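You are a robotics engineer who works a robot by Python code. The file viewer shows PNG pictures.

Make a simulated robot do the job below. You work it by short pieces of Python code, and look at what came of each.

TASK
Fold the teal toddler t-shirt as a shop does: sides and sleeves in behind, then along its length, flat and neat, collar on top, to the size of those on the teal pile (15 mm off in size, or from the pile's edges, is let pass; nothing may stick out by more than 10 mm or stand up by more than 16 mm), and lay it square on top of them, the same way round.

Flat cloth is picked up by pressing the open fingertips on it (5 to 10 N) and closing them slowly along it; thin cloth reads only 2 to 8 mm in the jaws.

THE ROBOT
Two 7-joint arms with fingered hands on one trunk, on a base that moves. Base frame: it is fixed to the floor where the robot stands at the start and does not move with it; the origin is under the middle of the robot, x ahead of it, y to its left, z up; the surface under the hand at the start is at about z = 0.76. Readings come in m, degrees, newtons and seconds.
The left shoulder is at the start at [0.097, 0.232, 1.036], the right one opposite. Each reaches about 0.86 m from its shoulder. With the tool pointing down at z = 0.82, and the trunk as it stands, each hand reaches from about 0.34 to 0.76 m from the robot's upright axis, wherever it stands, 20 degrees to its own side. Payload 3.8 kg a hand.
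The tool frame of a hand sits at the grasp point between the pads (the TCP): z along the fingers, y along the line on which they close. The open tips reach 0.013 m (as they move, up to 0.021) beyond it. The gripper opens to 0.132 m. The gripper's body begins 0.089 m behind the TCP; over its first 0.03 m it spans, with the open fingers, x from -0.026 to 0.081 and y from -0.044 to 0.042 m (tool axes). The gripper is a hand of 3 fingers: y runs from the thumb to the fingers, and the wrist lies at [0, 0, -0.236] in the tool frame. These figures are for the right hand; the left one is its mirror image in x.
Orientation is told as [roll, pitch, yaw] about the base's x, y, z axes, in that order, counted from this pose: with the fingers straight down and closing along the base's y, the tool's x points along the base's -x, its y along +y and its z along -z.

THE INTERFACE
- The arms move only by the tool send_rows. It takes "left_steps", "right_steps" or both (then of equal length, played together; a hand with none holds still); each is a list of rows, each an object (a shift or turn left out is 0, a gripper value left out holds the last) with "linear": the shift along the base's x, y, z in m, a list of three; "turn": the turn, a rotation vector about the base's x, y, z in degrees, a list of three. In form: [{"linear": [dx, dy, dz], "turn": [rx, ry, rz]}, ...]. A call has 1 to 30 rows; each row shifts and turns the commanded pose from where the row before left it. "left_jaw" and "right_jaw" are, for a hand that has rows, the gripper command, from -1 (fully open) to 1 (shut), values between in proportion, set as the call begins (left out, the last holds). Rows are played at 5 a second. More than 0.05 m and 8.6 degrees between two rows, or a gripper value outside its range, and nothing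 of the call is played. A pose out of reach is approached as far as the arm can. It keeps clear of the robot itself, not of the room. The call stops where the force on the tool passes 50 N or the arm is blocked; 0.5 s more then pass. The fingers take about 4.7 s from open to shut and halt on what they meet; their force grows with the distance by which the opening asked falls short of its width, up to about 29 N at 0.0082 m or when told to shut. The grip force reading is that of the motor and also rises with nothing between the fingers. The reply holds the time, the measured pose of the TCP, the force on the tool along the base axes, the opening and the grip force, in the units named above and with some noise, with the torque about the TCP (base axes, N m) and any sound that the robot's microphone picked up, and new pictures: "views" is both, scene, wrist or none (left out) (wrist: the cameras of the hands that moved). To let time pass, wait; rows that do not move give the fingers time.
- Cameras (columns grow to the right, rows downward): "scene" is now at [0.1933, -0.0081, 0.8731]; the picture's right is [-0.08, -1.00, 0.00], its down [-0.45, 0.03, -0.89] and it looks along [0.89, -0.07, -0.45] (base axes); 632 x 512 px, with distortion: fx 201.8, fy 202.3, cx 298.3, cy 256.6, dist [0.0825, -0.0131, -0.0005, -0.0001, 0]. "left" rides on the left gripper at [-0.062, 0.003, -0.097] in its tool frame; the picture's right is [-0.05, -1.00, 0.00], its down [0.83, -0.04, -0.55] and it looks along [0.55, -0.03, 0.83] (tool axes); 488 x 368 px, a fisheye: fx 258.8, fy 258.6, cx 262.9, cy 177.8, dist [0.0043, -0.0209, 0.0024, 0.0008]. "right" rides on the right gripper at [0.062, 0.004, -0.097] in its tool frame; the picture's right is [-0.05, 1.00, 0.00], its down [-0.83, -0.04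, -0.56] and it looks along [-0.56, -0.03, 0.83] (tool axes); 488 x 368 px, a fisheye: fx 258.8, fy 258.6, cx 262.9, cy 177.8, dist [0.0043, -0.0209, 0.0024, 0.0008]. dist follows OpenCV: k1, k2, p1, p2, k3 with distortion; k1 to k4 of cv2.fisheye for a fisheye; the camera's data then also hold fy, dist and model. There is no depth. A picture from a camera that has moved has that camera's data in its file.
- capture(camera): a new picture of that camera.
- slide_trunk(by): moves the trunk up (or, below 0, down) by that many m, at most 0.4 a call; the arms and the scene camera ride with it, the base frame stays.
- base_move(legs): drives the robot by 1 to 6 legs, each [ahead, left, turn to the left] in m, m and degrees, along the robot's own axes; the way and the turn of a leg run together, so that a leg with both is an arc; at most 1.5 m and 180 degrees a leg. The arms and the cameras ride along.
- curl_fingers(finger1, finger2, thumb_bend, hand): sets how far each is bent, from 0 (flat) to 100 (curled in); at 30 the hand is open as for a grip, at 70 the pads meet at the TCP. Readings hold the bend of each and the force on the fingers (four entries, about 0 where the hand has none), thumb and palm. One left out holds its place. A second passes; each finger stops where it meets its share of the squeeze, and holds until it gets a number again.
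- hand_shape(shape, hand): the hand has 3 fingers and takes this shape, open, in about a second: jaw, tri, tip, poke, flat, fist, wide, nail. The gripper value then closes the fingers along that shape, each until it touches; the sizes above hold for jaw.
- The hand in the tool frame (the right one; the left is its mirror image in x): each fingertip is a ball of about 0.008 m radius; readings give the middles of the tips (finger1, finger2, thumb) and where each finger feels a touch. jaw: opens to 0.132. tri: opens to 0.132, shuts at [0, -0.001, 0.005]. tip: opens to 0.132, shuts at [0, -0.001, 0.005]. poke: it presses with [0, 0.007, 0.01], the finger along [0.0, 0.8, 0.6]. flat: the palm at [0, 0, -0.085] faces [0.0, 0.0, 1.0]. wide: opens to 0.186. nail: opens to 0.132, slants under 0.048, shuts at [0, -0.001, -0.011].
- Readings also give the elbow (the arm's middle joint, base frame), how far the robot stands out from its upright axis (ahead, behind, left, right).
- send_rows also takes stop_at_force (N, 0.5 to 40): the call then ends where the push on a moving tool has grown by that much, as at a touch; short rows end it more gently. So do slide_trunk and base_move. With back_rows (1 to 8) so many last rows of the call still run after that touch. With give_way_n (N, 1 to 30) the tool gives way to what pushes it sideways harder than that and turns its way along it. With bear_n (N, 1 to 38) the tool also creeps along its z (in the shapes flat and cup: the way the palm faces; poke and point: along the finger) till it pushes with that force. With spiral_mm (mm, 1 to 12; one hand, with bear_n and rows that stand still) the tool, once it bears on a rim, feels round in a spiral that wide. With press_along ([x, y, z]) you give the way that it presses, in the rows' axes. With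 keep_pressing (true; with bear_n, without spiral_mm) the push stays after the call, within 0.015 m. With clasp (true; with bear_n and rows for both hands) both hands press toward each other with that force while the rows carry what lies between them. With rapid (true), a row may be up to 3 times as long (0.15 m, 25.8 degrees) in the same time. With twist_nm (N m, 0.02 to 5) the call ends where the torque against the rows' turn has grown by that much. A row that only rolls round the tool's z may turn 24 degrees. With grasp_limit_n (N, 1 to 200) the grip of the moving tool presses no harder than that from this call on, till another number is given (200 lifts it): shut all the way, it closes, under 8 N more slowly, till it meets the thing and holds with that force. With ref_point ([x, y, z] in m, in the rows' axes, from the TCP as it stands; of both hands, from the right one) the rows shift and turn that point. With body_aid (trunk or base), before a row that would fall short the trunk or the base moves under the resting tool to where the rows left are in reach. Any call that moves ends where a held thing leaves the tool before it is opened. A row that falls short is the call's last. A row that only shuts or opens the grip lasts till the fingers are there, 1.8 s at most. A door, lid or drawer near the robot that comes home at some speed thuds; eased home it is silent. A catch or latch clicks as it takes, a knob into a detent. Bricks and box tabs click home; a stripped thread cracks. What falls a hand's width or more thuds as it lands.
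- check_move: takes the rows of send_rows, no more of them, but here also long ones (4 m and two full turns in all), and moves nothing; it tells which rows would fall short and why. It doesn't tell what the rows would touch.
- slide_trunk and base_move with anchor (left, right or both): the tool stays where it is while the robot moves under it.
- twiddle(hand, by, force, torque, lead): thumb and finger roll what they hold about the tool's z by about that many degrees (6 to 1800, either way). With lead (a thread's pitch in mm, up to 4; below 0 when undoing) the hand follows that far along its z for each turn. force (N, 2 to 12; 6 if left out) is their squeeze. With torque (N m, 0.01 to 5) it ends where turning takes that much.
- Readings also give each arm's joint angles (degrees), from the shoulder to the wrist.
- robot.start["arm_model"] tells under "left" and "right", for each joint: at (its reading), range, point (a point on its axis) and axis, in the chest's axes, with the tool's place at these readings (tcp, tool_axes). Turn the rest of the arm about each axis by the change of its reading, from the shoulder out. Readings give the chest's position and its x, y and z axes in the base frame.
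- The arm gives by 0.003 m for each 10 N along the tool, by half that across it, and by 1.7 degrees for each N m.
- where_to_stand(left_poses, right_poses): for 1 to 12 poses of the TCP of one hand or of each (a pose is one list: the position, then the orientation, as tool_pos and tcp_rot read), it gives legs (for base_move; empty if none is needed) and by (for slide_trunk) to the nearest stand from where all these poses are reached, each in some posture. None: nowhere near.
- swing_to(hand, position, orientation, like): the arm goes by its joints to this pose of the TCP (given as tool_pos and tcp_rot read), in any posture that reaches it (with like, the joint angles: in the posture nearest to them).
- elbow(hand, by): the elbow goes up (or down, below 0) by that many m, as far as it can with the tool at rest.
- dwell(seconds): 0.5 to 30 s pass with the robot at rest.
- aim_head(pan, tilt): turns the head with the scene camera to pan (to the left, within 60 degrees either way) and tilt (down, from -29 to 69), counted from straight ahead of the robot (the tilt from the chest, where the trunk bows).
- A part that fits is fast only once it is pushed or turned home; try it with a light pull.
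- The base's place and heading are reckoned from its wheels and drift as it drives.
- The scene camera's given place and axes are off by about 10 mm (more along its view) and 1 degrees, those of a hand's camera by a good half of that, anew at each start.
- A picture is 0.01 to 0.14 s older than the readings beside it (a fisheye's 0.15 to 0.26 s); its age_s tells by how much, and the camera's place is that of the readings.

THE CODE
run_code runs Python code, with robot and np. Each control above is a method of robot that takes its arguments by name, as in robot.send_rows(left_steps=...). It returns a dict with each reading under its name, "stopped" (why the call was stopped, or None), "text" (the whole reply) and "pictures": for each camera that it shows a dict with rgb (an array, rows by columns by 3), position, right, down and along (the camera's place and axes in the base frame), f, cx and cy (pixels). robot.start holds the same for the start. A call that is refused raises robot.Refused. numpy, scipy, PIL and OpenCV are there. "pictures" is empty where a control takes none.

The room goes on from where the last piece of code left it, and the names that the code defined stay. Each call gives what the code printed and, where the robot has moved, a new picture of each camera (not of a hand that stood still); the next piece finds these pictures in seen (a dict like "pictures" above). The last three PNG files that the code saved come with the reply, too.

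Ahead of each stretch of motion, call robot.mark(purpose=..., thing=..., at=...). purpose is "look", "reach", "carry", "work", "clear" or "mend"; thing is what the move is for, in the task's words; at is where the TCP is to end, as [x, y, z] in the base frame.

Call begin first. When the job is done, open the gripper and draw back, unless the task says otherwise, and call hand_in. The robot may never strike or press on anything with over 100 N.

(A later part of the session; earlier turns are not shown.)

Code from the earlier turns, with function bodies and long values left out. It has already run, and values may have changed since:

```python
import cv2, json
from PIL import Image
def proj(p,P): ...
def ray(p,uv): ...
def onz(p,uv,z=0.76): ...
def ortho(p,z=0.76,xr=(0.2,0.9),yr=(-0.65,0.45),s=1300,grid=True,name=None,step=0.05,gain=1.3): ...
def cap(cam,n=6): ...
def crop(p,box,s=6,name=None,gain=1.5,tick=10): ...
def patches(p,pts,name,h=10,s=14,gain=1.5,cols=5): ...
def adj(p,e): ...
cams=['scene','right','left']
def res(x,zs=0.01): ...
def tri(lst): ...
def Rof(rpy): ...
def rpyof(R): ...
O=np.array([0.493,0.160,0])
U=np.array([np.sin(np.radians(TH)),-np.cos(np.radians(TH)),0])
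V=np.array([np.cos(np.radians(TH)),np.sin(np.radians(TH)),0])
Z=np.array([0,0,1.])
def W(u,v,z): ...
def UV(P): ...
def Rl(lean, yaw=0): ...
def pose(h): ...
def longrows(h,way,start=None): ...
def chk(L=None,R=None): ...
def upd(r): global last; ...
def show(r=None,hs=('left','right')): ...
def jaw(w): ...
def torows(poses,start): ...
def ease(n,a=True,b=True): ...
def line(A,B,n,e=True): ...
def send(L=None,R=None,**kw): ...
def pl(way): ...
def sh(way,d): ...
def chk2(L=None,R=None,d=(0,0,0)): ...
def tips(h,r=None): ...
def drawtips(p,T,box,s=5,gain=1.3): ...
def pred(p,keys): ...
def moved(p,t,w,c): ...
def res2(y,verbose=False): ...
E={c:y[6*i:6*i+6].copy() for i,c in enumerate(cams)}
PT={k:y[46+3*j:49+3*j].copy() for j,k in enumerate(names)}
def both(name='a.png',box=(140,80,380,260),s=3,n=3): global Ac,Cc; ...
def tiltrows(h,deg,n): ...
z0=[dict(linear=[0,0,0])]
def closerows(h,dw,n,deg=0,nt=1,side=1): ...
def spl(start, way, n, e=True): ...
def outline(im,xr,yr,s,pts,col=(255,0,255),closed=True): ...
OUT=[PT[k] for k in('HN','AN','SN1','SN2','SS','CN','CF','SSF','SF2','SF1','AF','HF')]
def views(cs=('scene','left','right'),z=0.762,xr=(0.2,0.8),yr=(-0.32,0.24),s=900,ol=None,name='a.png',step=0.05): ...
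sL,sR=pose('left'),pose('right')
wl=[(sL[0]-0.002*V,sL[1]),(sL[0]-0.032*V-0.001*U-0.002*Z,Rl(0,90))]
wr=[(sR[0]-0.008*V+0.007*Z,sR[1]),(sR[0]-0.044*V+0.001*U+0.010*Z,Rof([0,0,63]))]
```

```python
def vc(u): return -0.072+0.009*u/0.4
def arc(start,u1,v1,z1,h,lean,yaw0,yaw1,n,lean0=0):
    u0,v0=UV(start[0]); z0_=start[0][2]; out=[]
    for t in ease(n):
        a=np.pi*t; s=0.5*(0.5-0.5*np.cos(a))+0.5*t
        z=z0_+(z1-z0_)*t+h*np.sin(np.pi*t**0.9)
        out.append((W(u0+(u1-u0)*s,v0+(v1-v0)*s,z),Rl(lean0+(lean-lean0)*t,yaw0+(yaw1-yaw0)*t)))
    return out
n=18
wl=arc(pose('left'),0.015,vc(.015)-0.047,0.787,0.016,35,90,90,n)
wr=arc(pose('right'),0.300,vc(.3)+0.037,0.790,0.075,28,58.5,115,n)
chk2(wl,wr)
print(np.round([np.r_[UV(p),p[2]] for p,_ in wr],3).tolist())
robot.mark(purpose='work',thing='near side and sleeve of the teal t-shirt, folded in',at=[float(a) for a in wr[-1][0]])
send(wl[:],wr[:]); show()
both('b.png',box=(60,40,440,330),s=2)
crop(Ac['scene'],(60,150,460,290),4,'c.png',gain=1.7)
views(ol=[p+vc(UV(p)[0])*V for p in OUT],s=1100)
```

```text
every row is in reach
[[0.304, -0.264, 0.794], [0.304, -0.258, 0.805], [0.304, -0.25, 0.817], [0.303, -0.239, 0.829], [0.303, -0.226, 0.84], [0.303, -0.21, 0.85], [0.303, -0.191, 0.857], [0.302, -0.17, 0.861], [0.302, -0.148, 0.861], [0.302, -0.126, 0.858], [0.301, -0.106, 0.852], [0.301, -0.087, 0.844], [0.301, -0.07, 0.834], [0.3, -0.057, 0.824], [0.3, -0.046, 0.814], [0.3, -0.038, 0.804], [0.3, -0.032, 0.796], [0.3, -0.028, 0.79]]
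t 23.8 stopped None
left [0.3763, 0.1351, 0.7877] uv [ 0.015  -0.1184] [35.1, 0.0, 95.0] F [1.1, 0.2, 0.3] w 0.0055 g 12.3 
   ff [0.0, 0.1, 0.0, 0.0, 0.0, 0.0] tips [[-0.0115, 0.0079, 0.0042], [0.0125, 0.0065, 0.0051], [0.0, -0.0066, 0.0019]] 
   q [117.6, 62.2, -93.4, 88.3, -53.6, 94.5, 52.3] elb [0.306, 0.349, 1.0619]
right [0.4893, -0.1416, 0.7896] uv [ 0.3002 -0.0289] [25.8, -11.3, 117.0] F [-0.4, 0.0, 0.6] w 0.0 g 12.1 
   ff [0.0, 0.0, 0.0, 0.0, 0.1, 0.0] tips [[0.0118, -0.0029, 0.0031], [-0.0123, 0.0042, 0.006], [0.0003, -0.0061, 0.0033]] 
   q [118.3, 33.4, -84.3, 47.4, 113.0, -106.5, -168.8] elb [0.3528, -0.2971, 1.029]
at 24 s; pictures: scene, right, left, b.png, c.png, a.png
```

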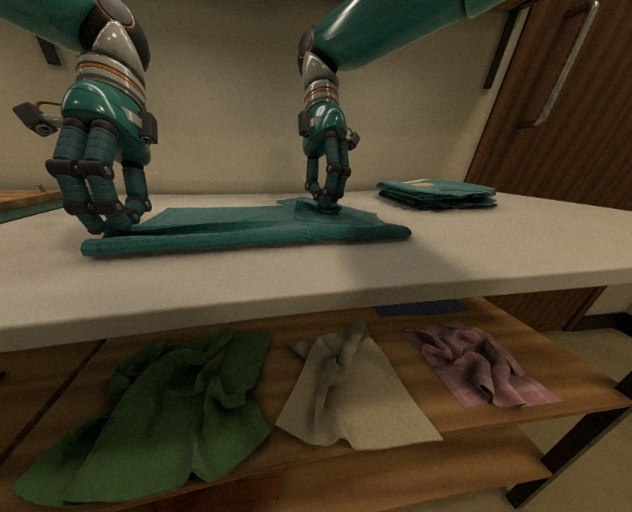

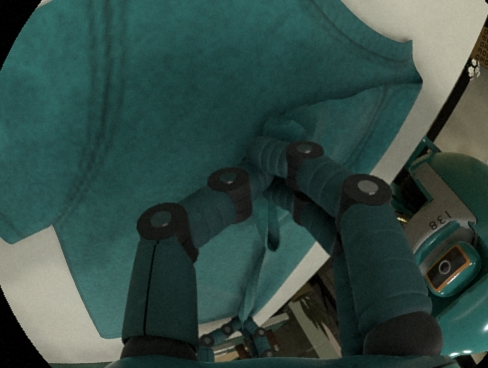

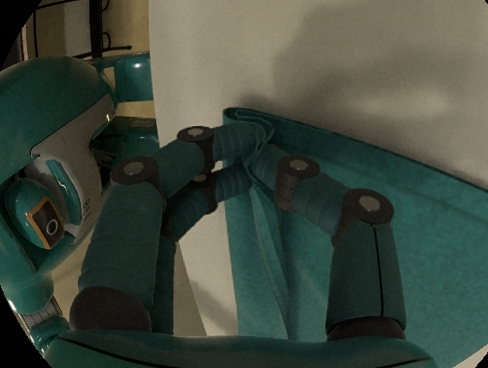

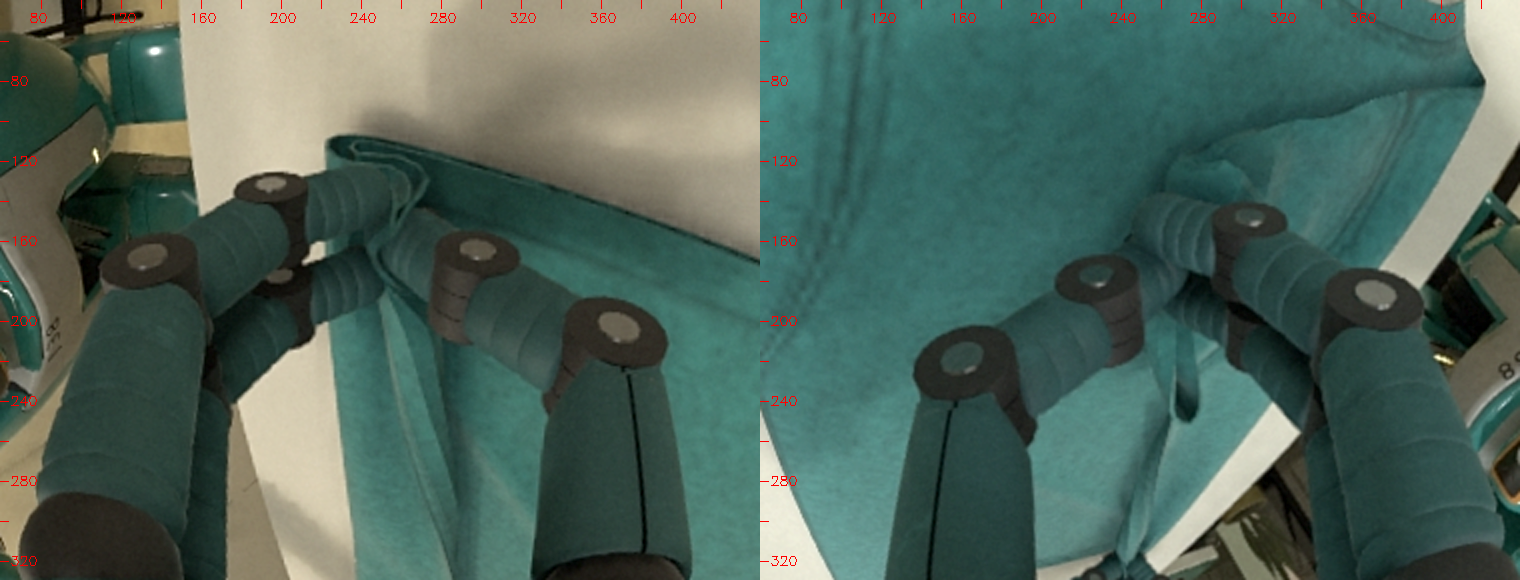

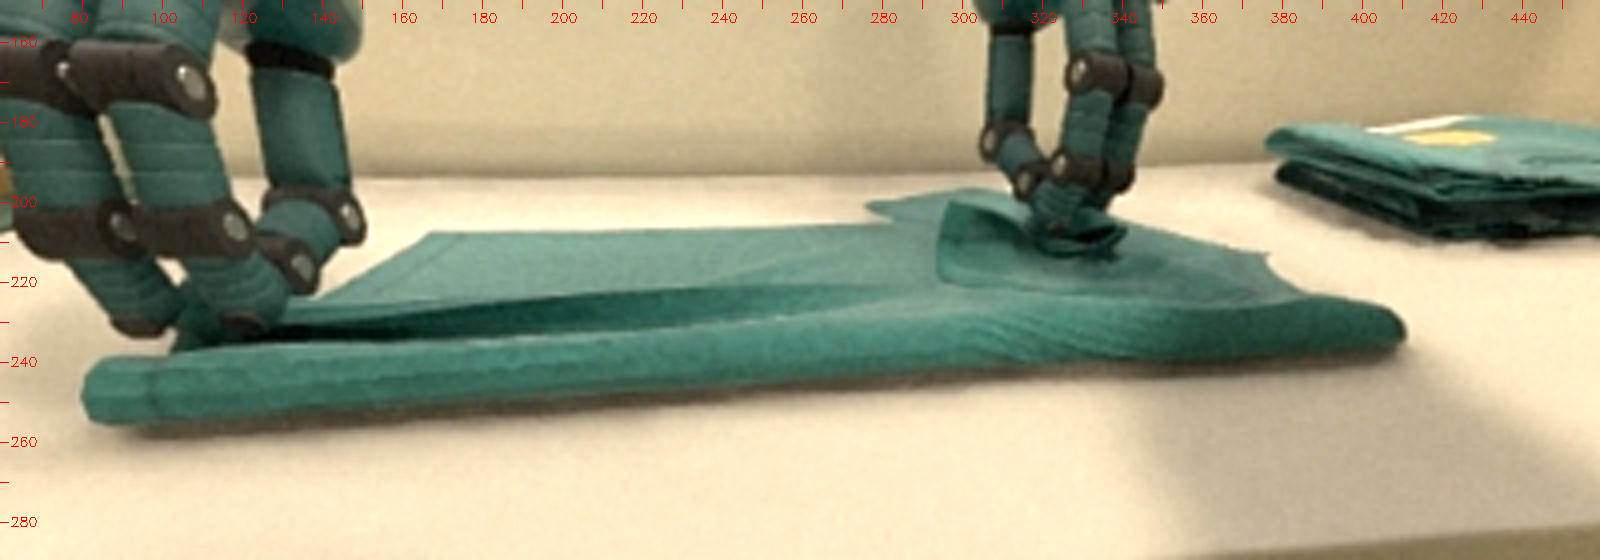

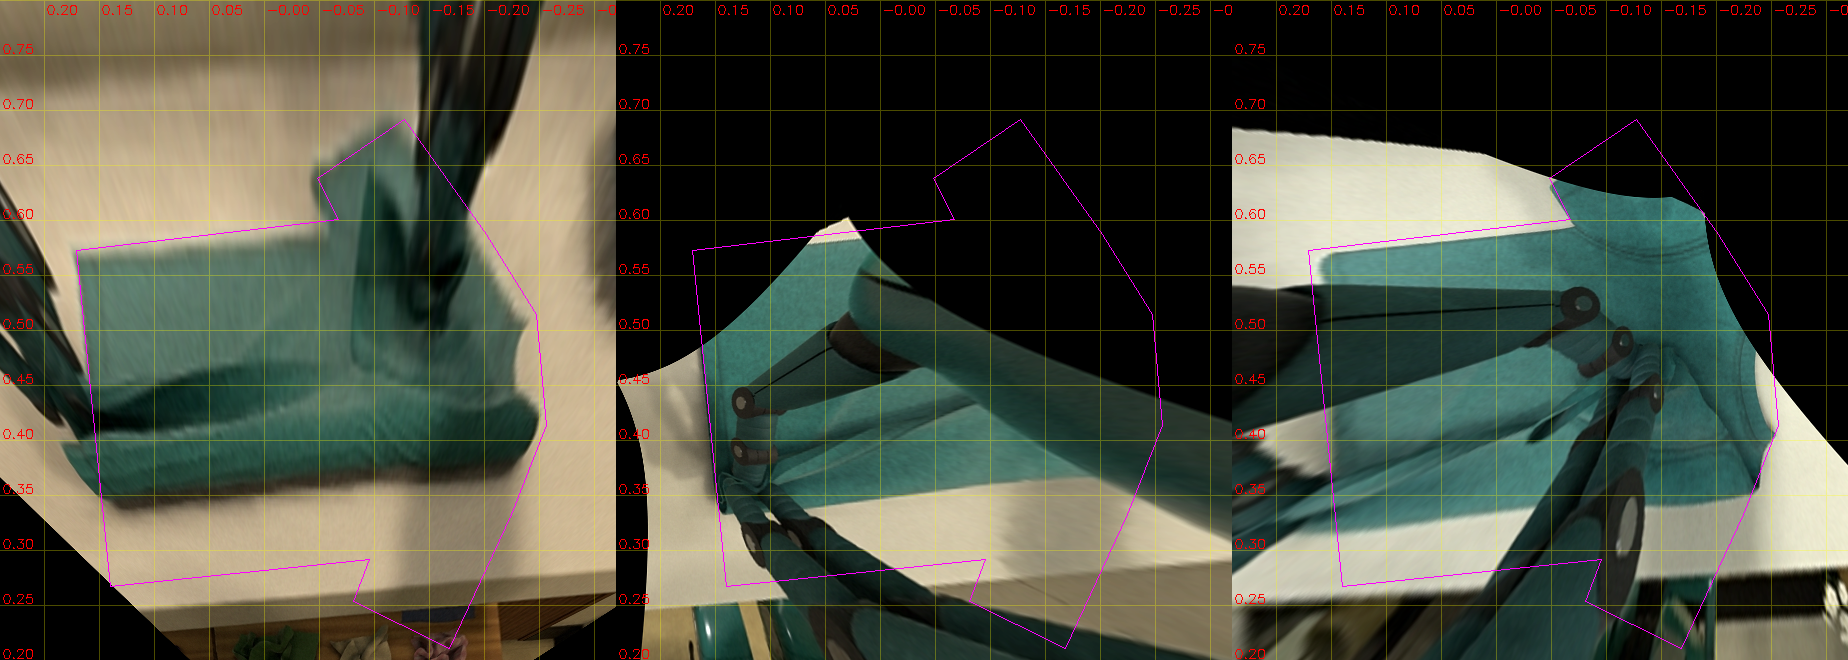

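```python
def orthoUV(p,z,ur=(-0.05,0.45),vr=(-0.25,0.2),s=1500,step=0.025,gain=1.3,lines=(),ol=None):
    vs=vr[1]-np.arange(int((vr[1]-vr[0])*s))/s; us=ur[0]+np.arange(int((ur[1]-ur[0])*s))/s
    Vv,Uu=np.meshgrid(vs,us,indexing='ij')
    P=O+Uu[...,None]*U+Vv[...,None]*V+z*Z
    uv=proj(p,P).astype(np.float32)
    im=np.clip(cv2.remap(p['rgb'],uv[...,0],uv[...,1],cv2.INTER_CUBIC)*gain,0,255).astype(np.uint8)
    ov=im.copy()
    vv=np.arange(np.ceil(vr[0]/step-1e-6)*step,vr[1]+1e-6,step); uu=np.arange(np.ceil(ur[0]/step-1e-6)*step,ur[1]+1e-6,step)
    for v in vv: r=int(round((vr[1]-v)*s)); cv2.line(ov,(0,r),(im.shape[1],r),(255,255,0),1)
    for u in uu: c=int(round((u-ur[0])*s)); cv2.line(ov,(c,0),(c,im.shape[0]),(255,255,0),1)
    im=cv2.addWeighted(im,0.78,ov,0.22,0)
    for v in vv: cv2.putText(im,f'{v*1000:.0f}',(2,int(round((vr[1]-v)*s))-2),0,0.42,(255,0,0),1)
    for u in uu: cv2.putText(im,f'{u*1000:.0f}',(int(round((u-ur[0])*s))+2,12),0,0.42,(255,0,0),1)
    px=lambda a:(int(round((a[0]-ur[0])*s)),int(round((vr[1]-a[1])*s)))
    for l in lines:
        for a,b in zip(l[:-1],l[1:]): cv2.line(im,px(a),px(b),(255,0,255),1)
    return im
ln=[[(0,vc(0)+k),(0.4,vc(.4)+k)] for k in(-0.083,0,0.154)]
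Image.fromarray(np.vstack([orthoUV(Cc[c],0.767,vr=(-0.2,-0.05),s=2800,lines=ln) for c in('left','right','scene')])).save('a.png')
# scene: heights of the roll
for uv in [(80,248),(410,232)]:
    print(np.round(UV(onz(Cc['scene'],[uv],0.767)),4))
print(tri([(Cc['scene'],(80,248.5)),(Cc['left'],(223,112))]))
print(tri([(Cc['scene'],(410.5,232)),(Cc['right'],(421.5,81))]))
print(UV(tri([(Cc['scene'],(80,248.5)),(Cc['left'],(223,112))])[0]),UV(tri([(Cc['scene'],(410.5,232)),(Cc['right'],(421.5,81))])[0]))
for uv in [(411,40),(405,68)]: print(np.round(UV(onz(Cc['right'],[uv],0.762)),4))
```

```text
[[-0.0085 -0.1364]]
[[ 0.3818 -0.1406]]
(array([0.3431, 0.1465, 0.7719]), [array([-2.2,  0.2]), array([1.4, 2.1])])
(array([ 0.3795, -0.2317,  0.7706]), [array([ 2.1, -1.3]), array([-3.2,  0.6])])
[ 0.00090934 -0.15050393] [ 0.38082882 -0.14587855]
[[ 0.4044 -0.1215]]
[[ 0.3837 -0.1323]]
at 24 s; pictures: a.png
```

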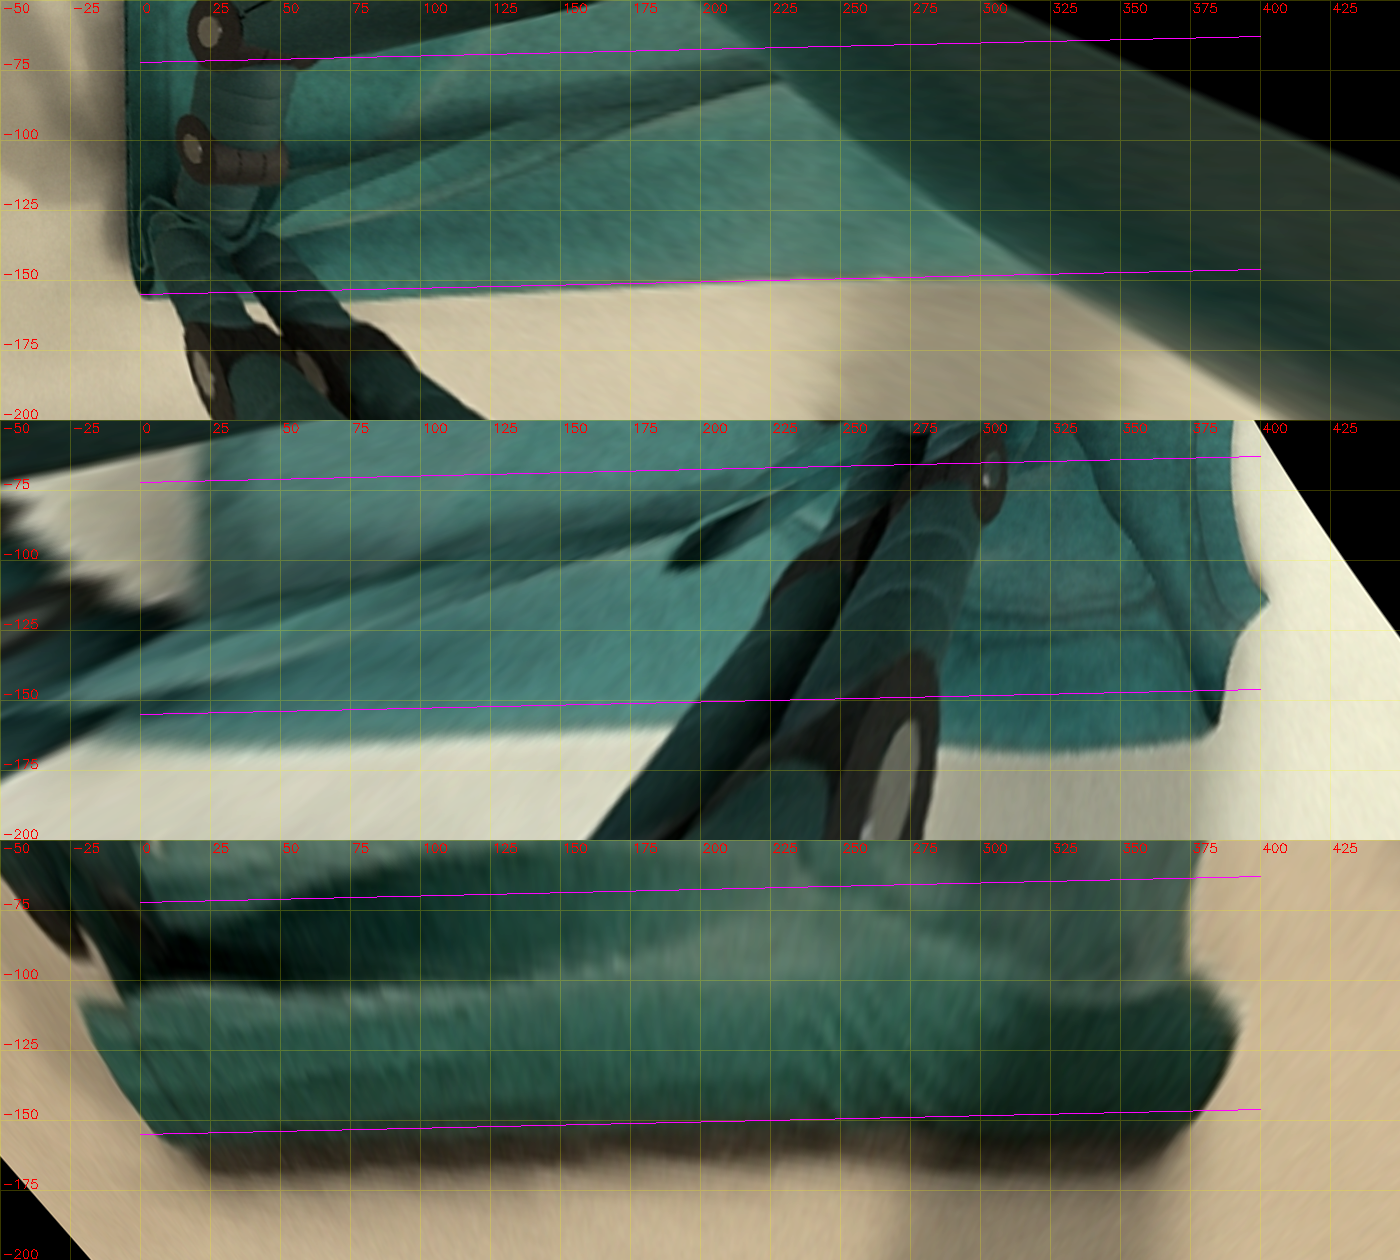

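```python
sL,sR=pose('left'),pose('right')
gl=(sL[0]+0.006*V+0.002*Z,sL[1]); gr=(sR[0]+0.004*V+0.002*Z,sR[1])
robot.mark(purpose='clear',thing='near side and sleeve of the teal t-shirt',at=[float(a) for a in gr[0]])
send(line(sL,gl,5),line(sR,gr,5),left_jaw=jaw(0.024),right_jaw=jaw(0.024)); show()
both('b.png',box=(60,40,440,330),s=2)
crop(Ac['scene'],(60,150,460,290),4,'c.png',gain=1.7);
```

```text
t 26.0 stopped None
left [0.3818, 0.1349, 0.789] uv [ 0.0157 -0.1129] [35.1, 0.0, 95.0] F [1.1, 0.3, 0.4] w 0.023 g 0.0 
   ff [0.1, 0.0, 0.0, 0.0, 0.0, 0.1] tips [[-0.0127, 0.02, 0.0056], [0.0123, 0.0198, 0.005], [0.0005, -0.0206, 0.0042]] 
   q [117.7, 61.5, -93.3, 86.7, -53.6, 95.2, 51.6] elb [0.3081, 0.3447, 1.062]
right [0.494, -0.1414, 0.7918] uv [ 0.3004 -0.0242] [25.8, -11.3, 117.0] F [-0.2, 0.3, 0.7] w 0.0248 g 0.1 
   ff [0.0, 0.0, 0.0, 0.0, 0.0, 0.0] tips [[0.0116, 0.0199, 0.0055], [-0.0122, 0.0195, 0.0053], [0.0003, -0.0216, 0.0036]] 
   q [118.6, 32.3, -84.3, 44.9, 112.7, -107.2, -170.1] elb [0.353, -0.2911, 1.0289]
at 26 s; pictures: scene, right, left, b.png, c.png
```

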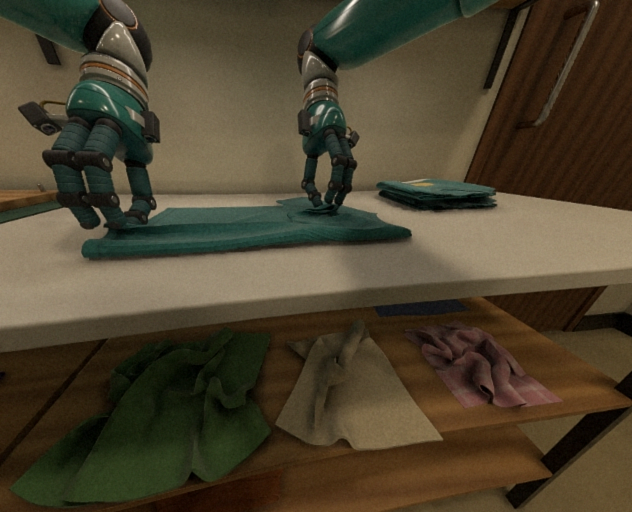

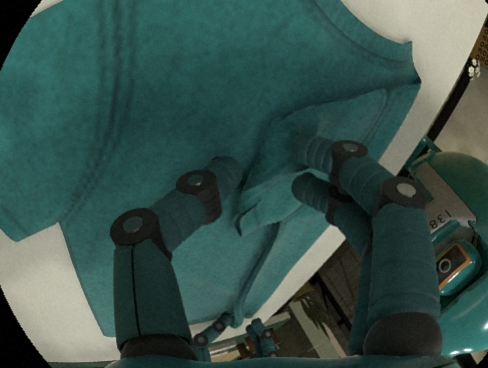

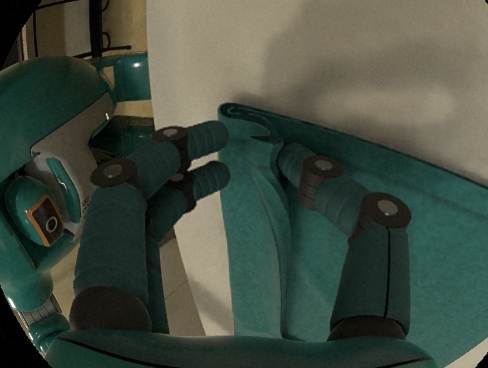

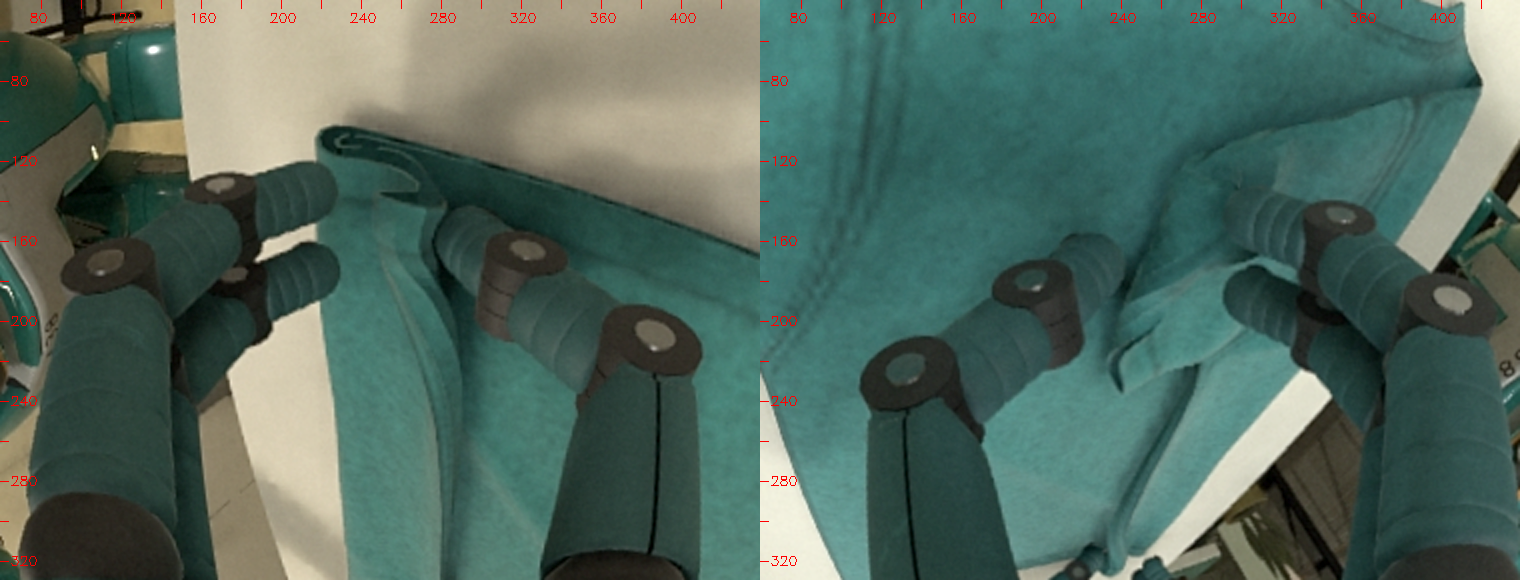

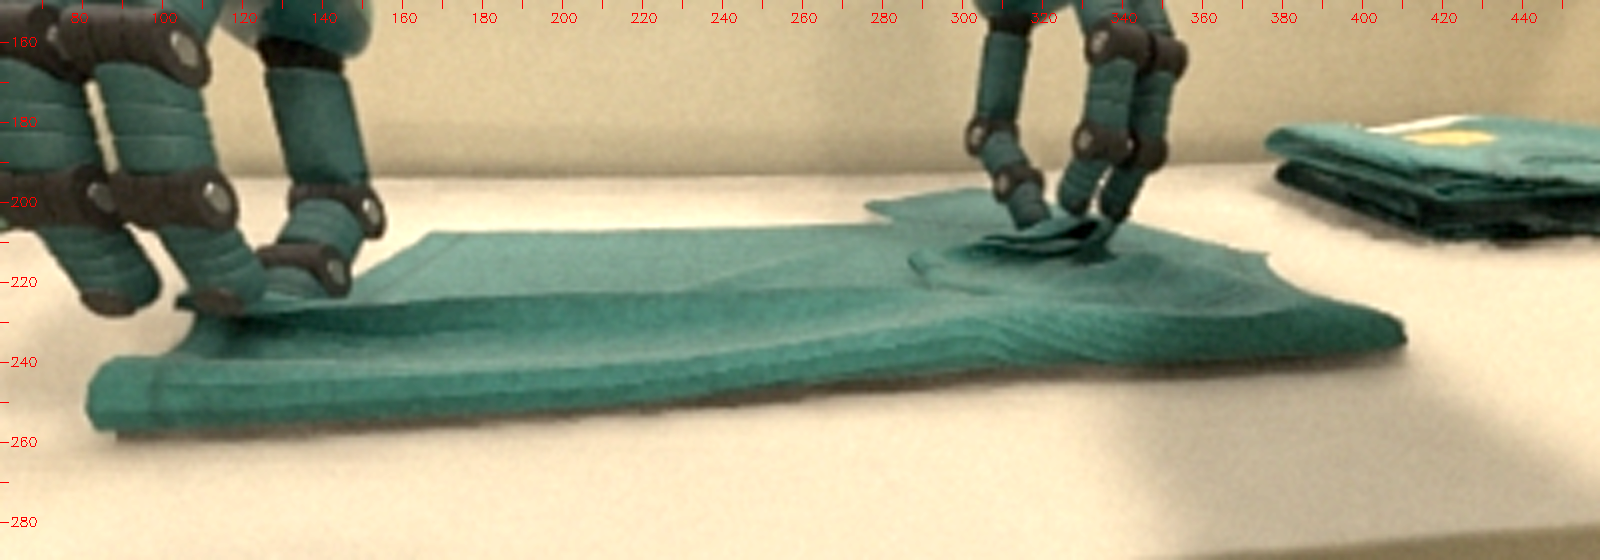

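```python
Ac={c:cap(c,8) for c in cams}; Cc={c:adj(Ac[c],E[c]) for c in cams}
def enh(p,box,s,name=None,tick=10):
    x0,y0,x1,y1=box
    im=crop(p,box,s,gain=1.0,tick=0)
    lab=cv2.cvtColor(im,cv2.COLOR_RGB2LAB); lab[...,0]=cv2.createCLAHE(4.0,(3,3)).apply(lab[...,0]); im=cv2.cvtColor(lab,cv2.COLOR_LAB2RGB)
    for x in range((x0//tick+1)*tick,x1,tick):
        c=int((x-x0+0.5)*s); cv2.line(im,(c,0),(c,8),(255,0,0),1)
        if x%(2*tick)==0: cv2.putText(im,str(x),(c-12,22),0,0.45,(255,0,0),1)
    for y in range((y0//tick+1)*tick,y1,tick):
        c=int((y-y0+0.5)*s); cv2.line(im,(0,c),(8,c),(255,0,0),1)
        if y%(2*tick)==0: cv2.putText(im,str(y),(10,c+4),0,0.45,(255,0,0),1)
    if name: Image.fromarray(im).save(name)
    return im
enh(Ac['right'],(190,70,400,280),5,'a.png'); enh(Ac['scene'],(270,185,380,235),12,'b.png');
```

```text
at 26 s; pictures: a.png, b.png
```

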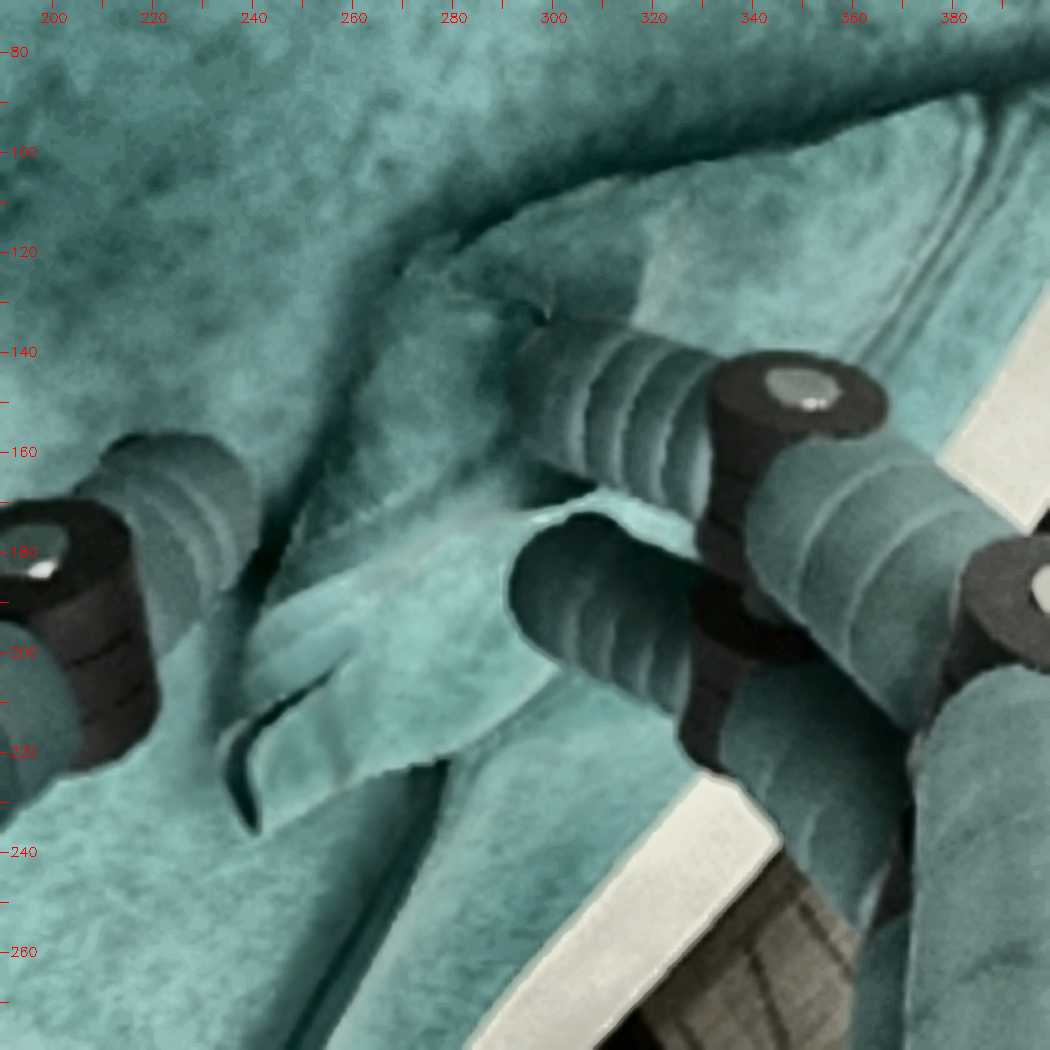

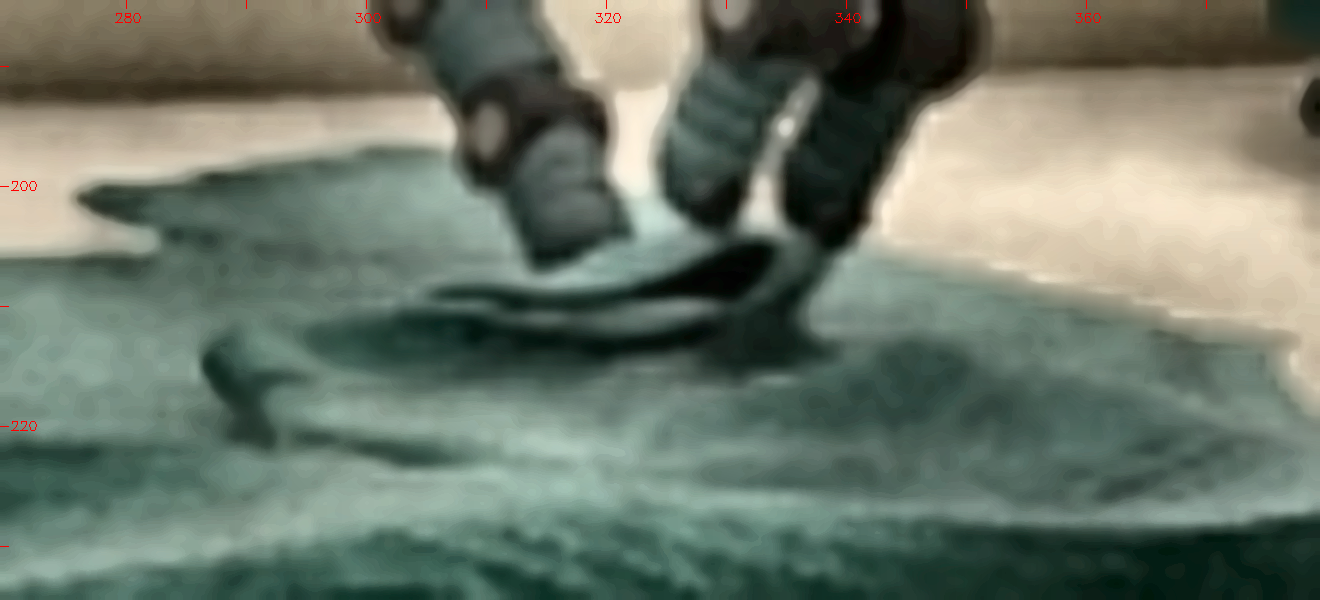

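```python
for nm,uv,z in[('ear fold a',(240,200),.772),('ear fold b',(275,120),.775),('ear tip',(315,168),.78),('SN1',(241,236),.768),('armpit',(279,221),.768),('sh seam',(383,89),.77)]:
    print(nm,np.round(UV(onz(Cc['right'],[uv],z))[0],4))
X=tri([(Cc['scene'],(287,215)),(Cc['right'],(241,234))]); print(X,UV(X[0]))
print('right tips',np.round(UV(tips('right')),4),np.round(tips('right')[:,2],4))
print('left tips',np.round(UV(tips('left')),4),np.round(tips('left')[:,2],4))
X=tri([(Cc['scene'],(103,224.5)),(Cc['left'],(249,136))]); print('lip',X,UV(X[0]))
```

```text
ear fold a [ 0.2633 -0.0305]
ear fold b [ 0.322  -0.0269]
ear tip [ 0.2967 -0.0693]
SN1 [ 0.2186 -0.05  ]
armpit [ 0.2322 -0.0812]
sh seam [ 0.3601 -0.1059]
(array([ 0.4658, -0.067 ,  0.7716]), [array([0.6, 0.6]), array([-0.3,  1.9])]) [ 0.22392784 -0.04609948]
right tips [[ 0.3193 -0.0385]
 [ 0.2975 -0.0469]
 [ 0.2916 -0.0085]] [0.7932 0.7978 0.7793]
left tips [[ 0.0031 -0.1325]
 [ 0.0281 -0.1319]
 [ 0.0162 -0.0985]] [0.7959 0.7963 0.7737]
lip (array([0.3774, 0.1454, 0.7858]), [array([-2.4,  0.4]), array([1.7, 3.7])]) [ 0.00487564 -0.11641627]
at 26 s; pictures: none, as the robot has not moved
```

```python
sL,sR=pose('left'),pose('right')
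l1=(W(.016,-.115,.786),Rl(15,90)); l2=(W(.016,-.113,.7825),Rl(3,90)); l3=(W(.026,-.055,.7815),Rl(3,90))
r1=(W(.299,-.047,.799),Rl(15,95)); r2=(W(.298,-.047,.785),Rl(0,90)); r3=(W(.298,.055,.783),Rl(0,90))
wl=line(sL,l1,7)+line(l1,l2,3)+line(l2,l3,9); wr=line(sR,r1,7)+line(r1,r2,3)+line(r2,r3,9)
chk2(wl,wr)
robot.mark(purpose='work',thing='edge and cuff of the near flap, stroked flat',at=[float(a) for a in r3[0]])
send(wl,wr,right_jaw=jaw(0.062)); show()
both('b.png',box=(60,40,440,330),s=2)
crop(Ac['scene'],(60,150,460,290),4,'c.png',gain=1.7);
```

```text
every row is in reach
t 30.2 stopped None
left [0.44, 0.1299, 0.7821] uv [ 0.0256 -0.0553] [3.3, 0.3, 94.4] F [-0.2, 0.2, 0.1] w 0.023 g 0.0 
   ff [0.1, 0.0, 0.1, 0.2, 0.0, 0.0] tips [[-0.0127, 0.02, 0.0056], [0.0123, 0.0198, 0.005], [0.0005, -0.0206, 0.0042]] 
   q [123.0, 68.2, -94.1, 104.2, -78.1, 76.0, 64.4] elb [0.288, 0.3699, 1.0911]
right [0.5725, -0.1332, 0.783] uv [0.2988 0.0547] [0.2, 0.0, 95.1] F [-0.1, 0.0, 0.2] w 0.061 g 0.0 
   ff [0.0, 0.0, 0.1, 0.0, 0.0, 0.0] tips [[0.0113, 0.0383, 0.0059], [-0.0118, 0.0381, 0.0047], [-0.0001, -0.0402, 0.004]] 
   q [120.7, 39.8, -86.1, 60.8, 99.0, -83.4, -138.4] elb [0.349, -0.329, 1.0501]
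at 30 s; pictures: scene, right, left, b.png, c.png
```

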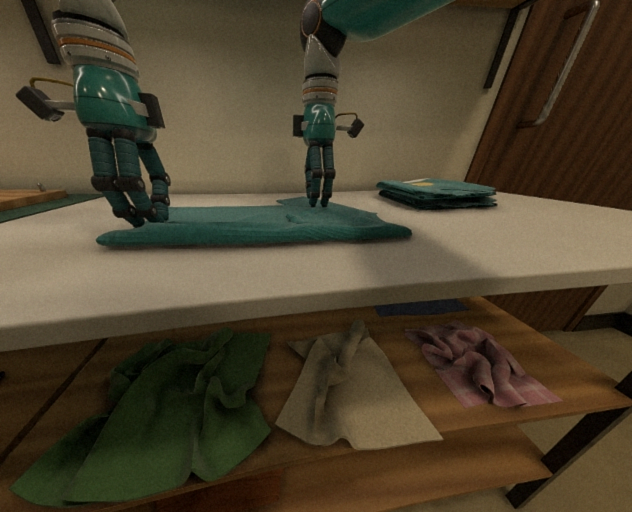

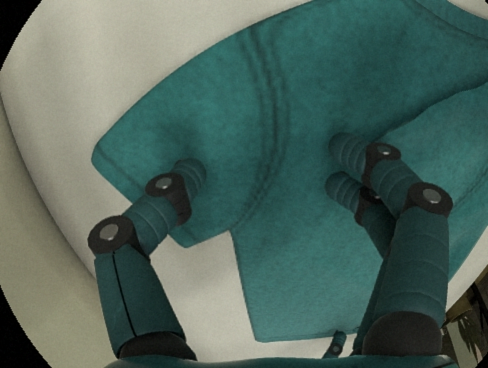

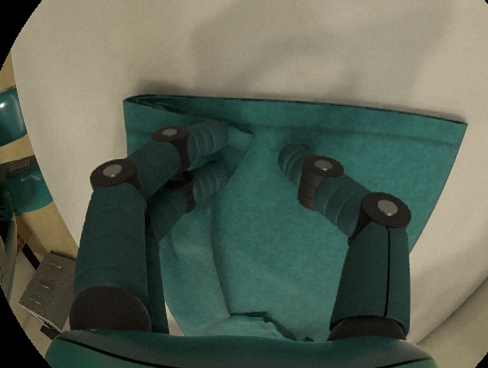

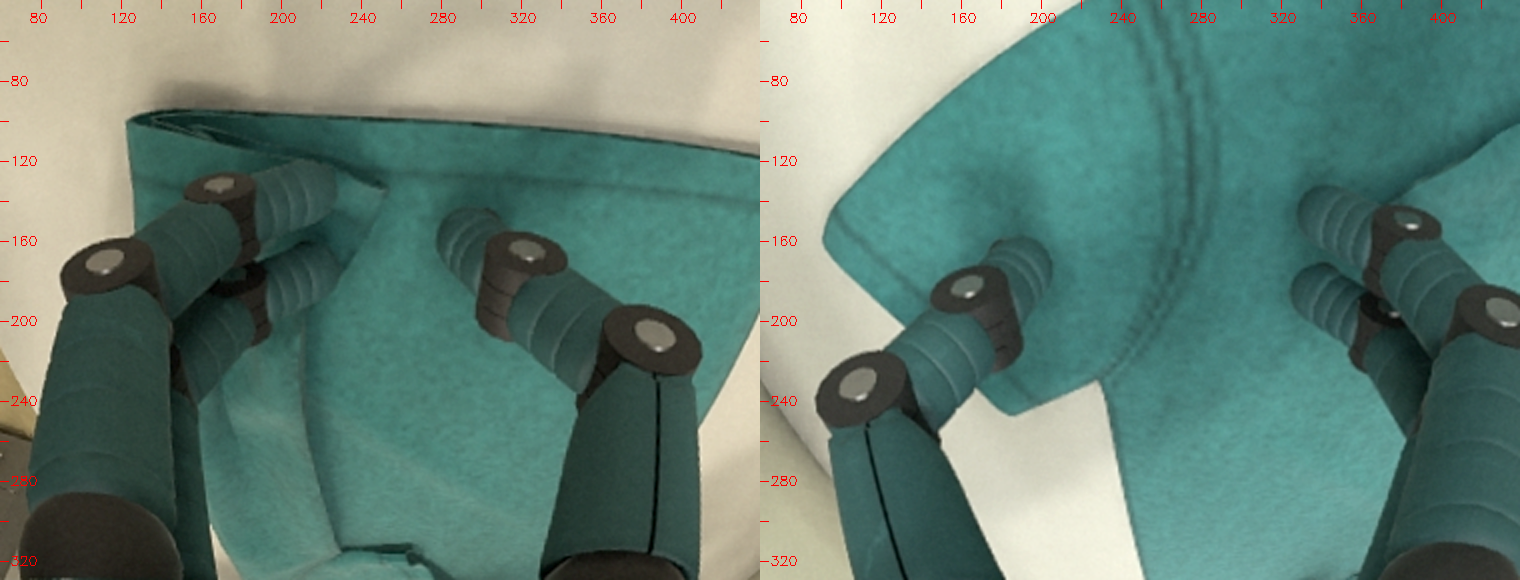

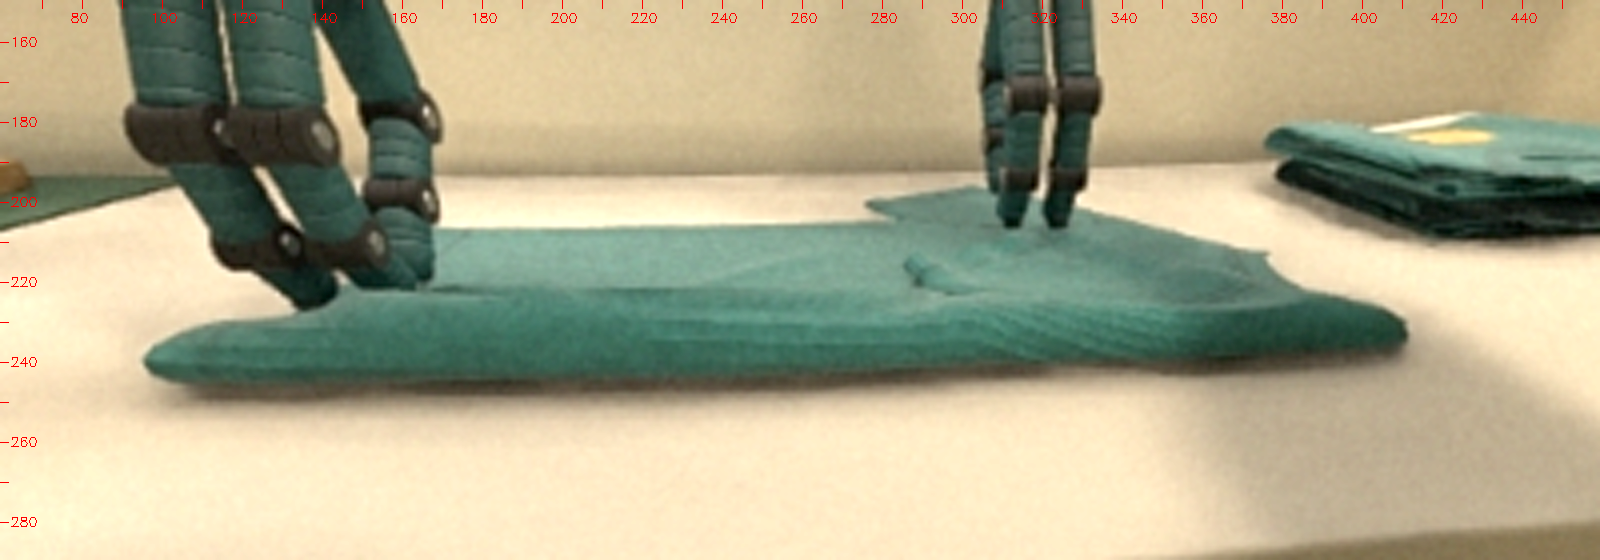

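```python
for nm,uv,z in[('fold corner',(123,99),.769),('flap corner',(254,133),.766),('HF',(467,124),.7615),('armpit',(228,315),.768),('fold mid',(165,304),.768)]:
    print(nm,np.round(UV(onz(Cc['left'],[uv],z))[0],4))
X=tri([(Cc['scene'],(95,240)),(Cc['left'],(123,99))]); print(X,UV(X[0]))
X=tri([(Cc['scene'],(166.5,207.5)),(Cc['left'],(467,124))]); print(X,UV(X[0]))
for nm,uv,z in[('AF',(229.5,229.5),.7615),('SF1',(185,247.5),.7625),('SF2',(90,158),.7615),('HF',(254,341),.7615),('SSF',(252,24),.7615)]:
    print(nm,np.round(UV(onz(Cc['right'],[uv],z))[0],4))
Image.fromarray(np.vstack([orthoUV(Cc[c],0.765,vr=(-0.2,0.2),s=1500,ur=(-0.05,0.45),lines=ln) for c in('left','right')])).save('a.png')
```

```text
fold corner [-0.0037 -0.1285]
flap corner [ 0.0162 -0.0558]
HF [-0.004   0.0782]
armpit [ 0.2248 -0.0796]
fold mid [ 0.2208 -0.1511]
(array([0.3672, 0.1521, 0.7708]), [array([-2.8,  0.2]), array([2.5, 2.7])]) [-0.00265438 -0.12601986]
(array([0.5676, 0.1721, 0.7625]), [array([ 0.7, -0.6]), array([-1.1, -2.6])]) [-0.0058152   0.07535087]
AF [0.239 0.083]
SF1 [0.2203 0.1206]
SF2 [0.3036 0.1709]
HF [0.008  0.0813]
SSF [0.3689 0.0591]
at 30 s; pictures: a.png
```

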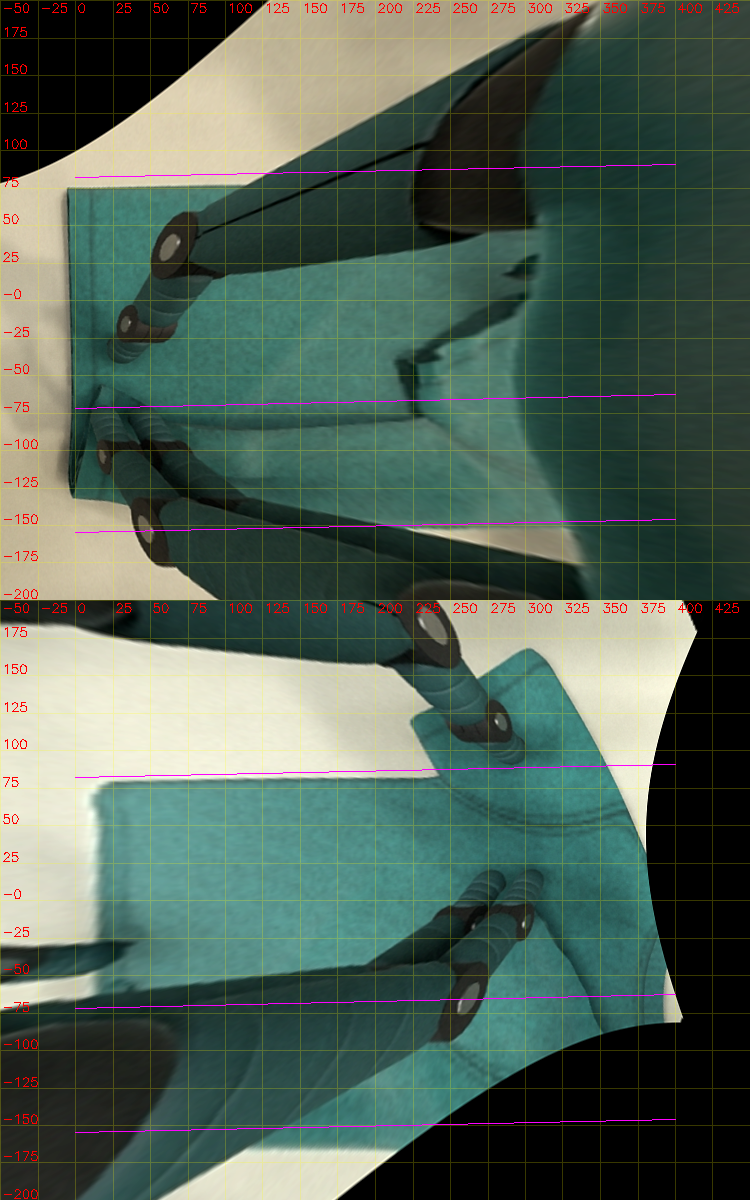

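```python
def vc(u): return -0.076+0.007*u/0.4
ln=[[(0,vc(0)+k),(0.4,vc(.4)+k)] for k in(-0.083,0,0.083)]
sL=pose('left'); g=(W(.014,-.084,.7805),Rl(2,90))
robot.mark(purpose='mend',thing='hem end of the near flap',at=[float(a) for a in g[0]])
send(line(sL,g,6),None); show(None,['left'])
both('b.png',box=(60,40,440,330),s=2)
crop(Ac['scene'],(60,150,460,290),4,'c.png',gain=1.7);
```

```text
t 32.0 stopped None
left [0.4105, 0.1389, 0.7805] uv [ 0.0141 -0.084 ] [1.7, -0.1, 94.9] F [0.2, 0.1, 0.2] w 0.023 g 0.1 
   ff [0.0, 0.0, 0.0, 0.0, 0.0, 0.0] tips [[-0.0127, 0.02, 0.0056], [0.0123, 0.0198, 0.005], [0.0005, -0.0206, 0.0042]] 
   q [122.9, 72.5, -94.4, 113.3, -81.4, 74.7, 70.1] elb [0.272, 0.388, 1.0949]
at 32 s; pictures: scene, left, b.png, c.png
```

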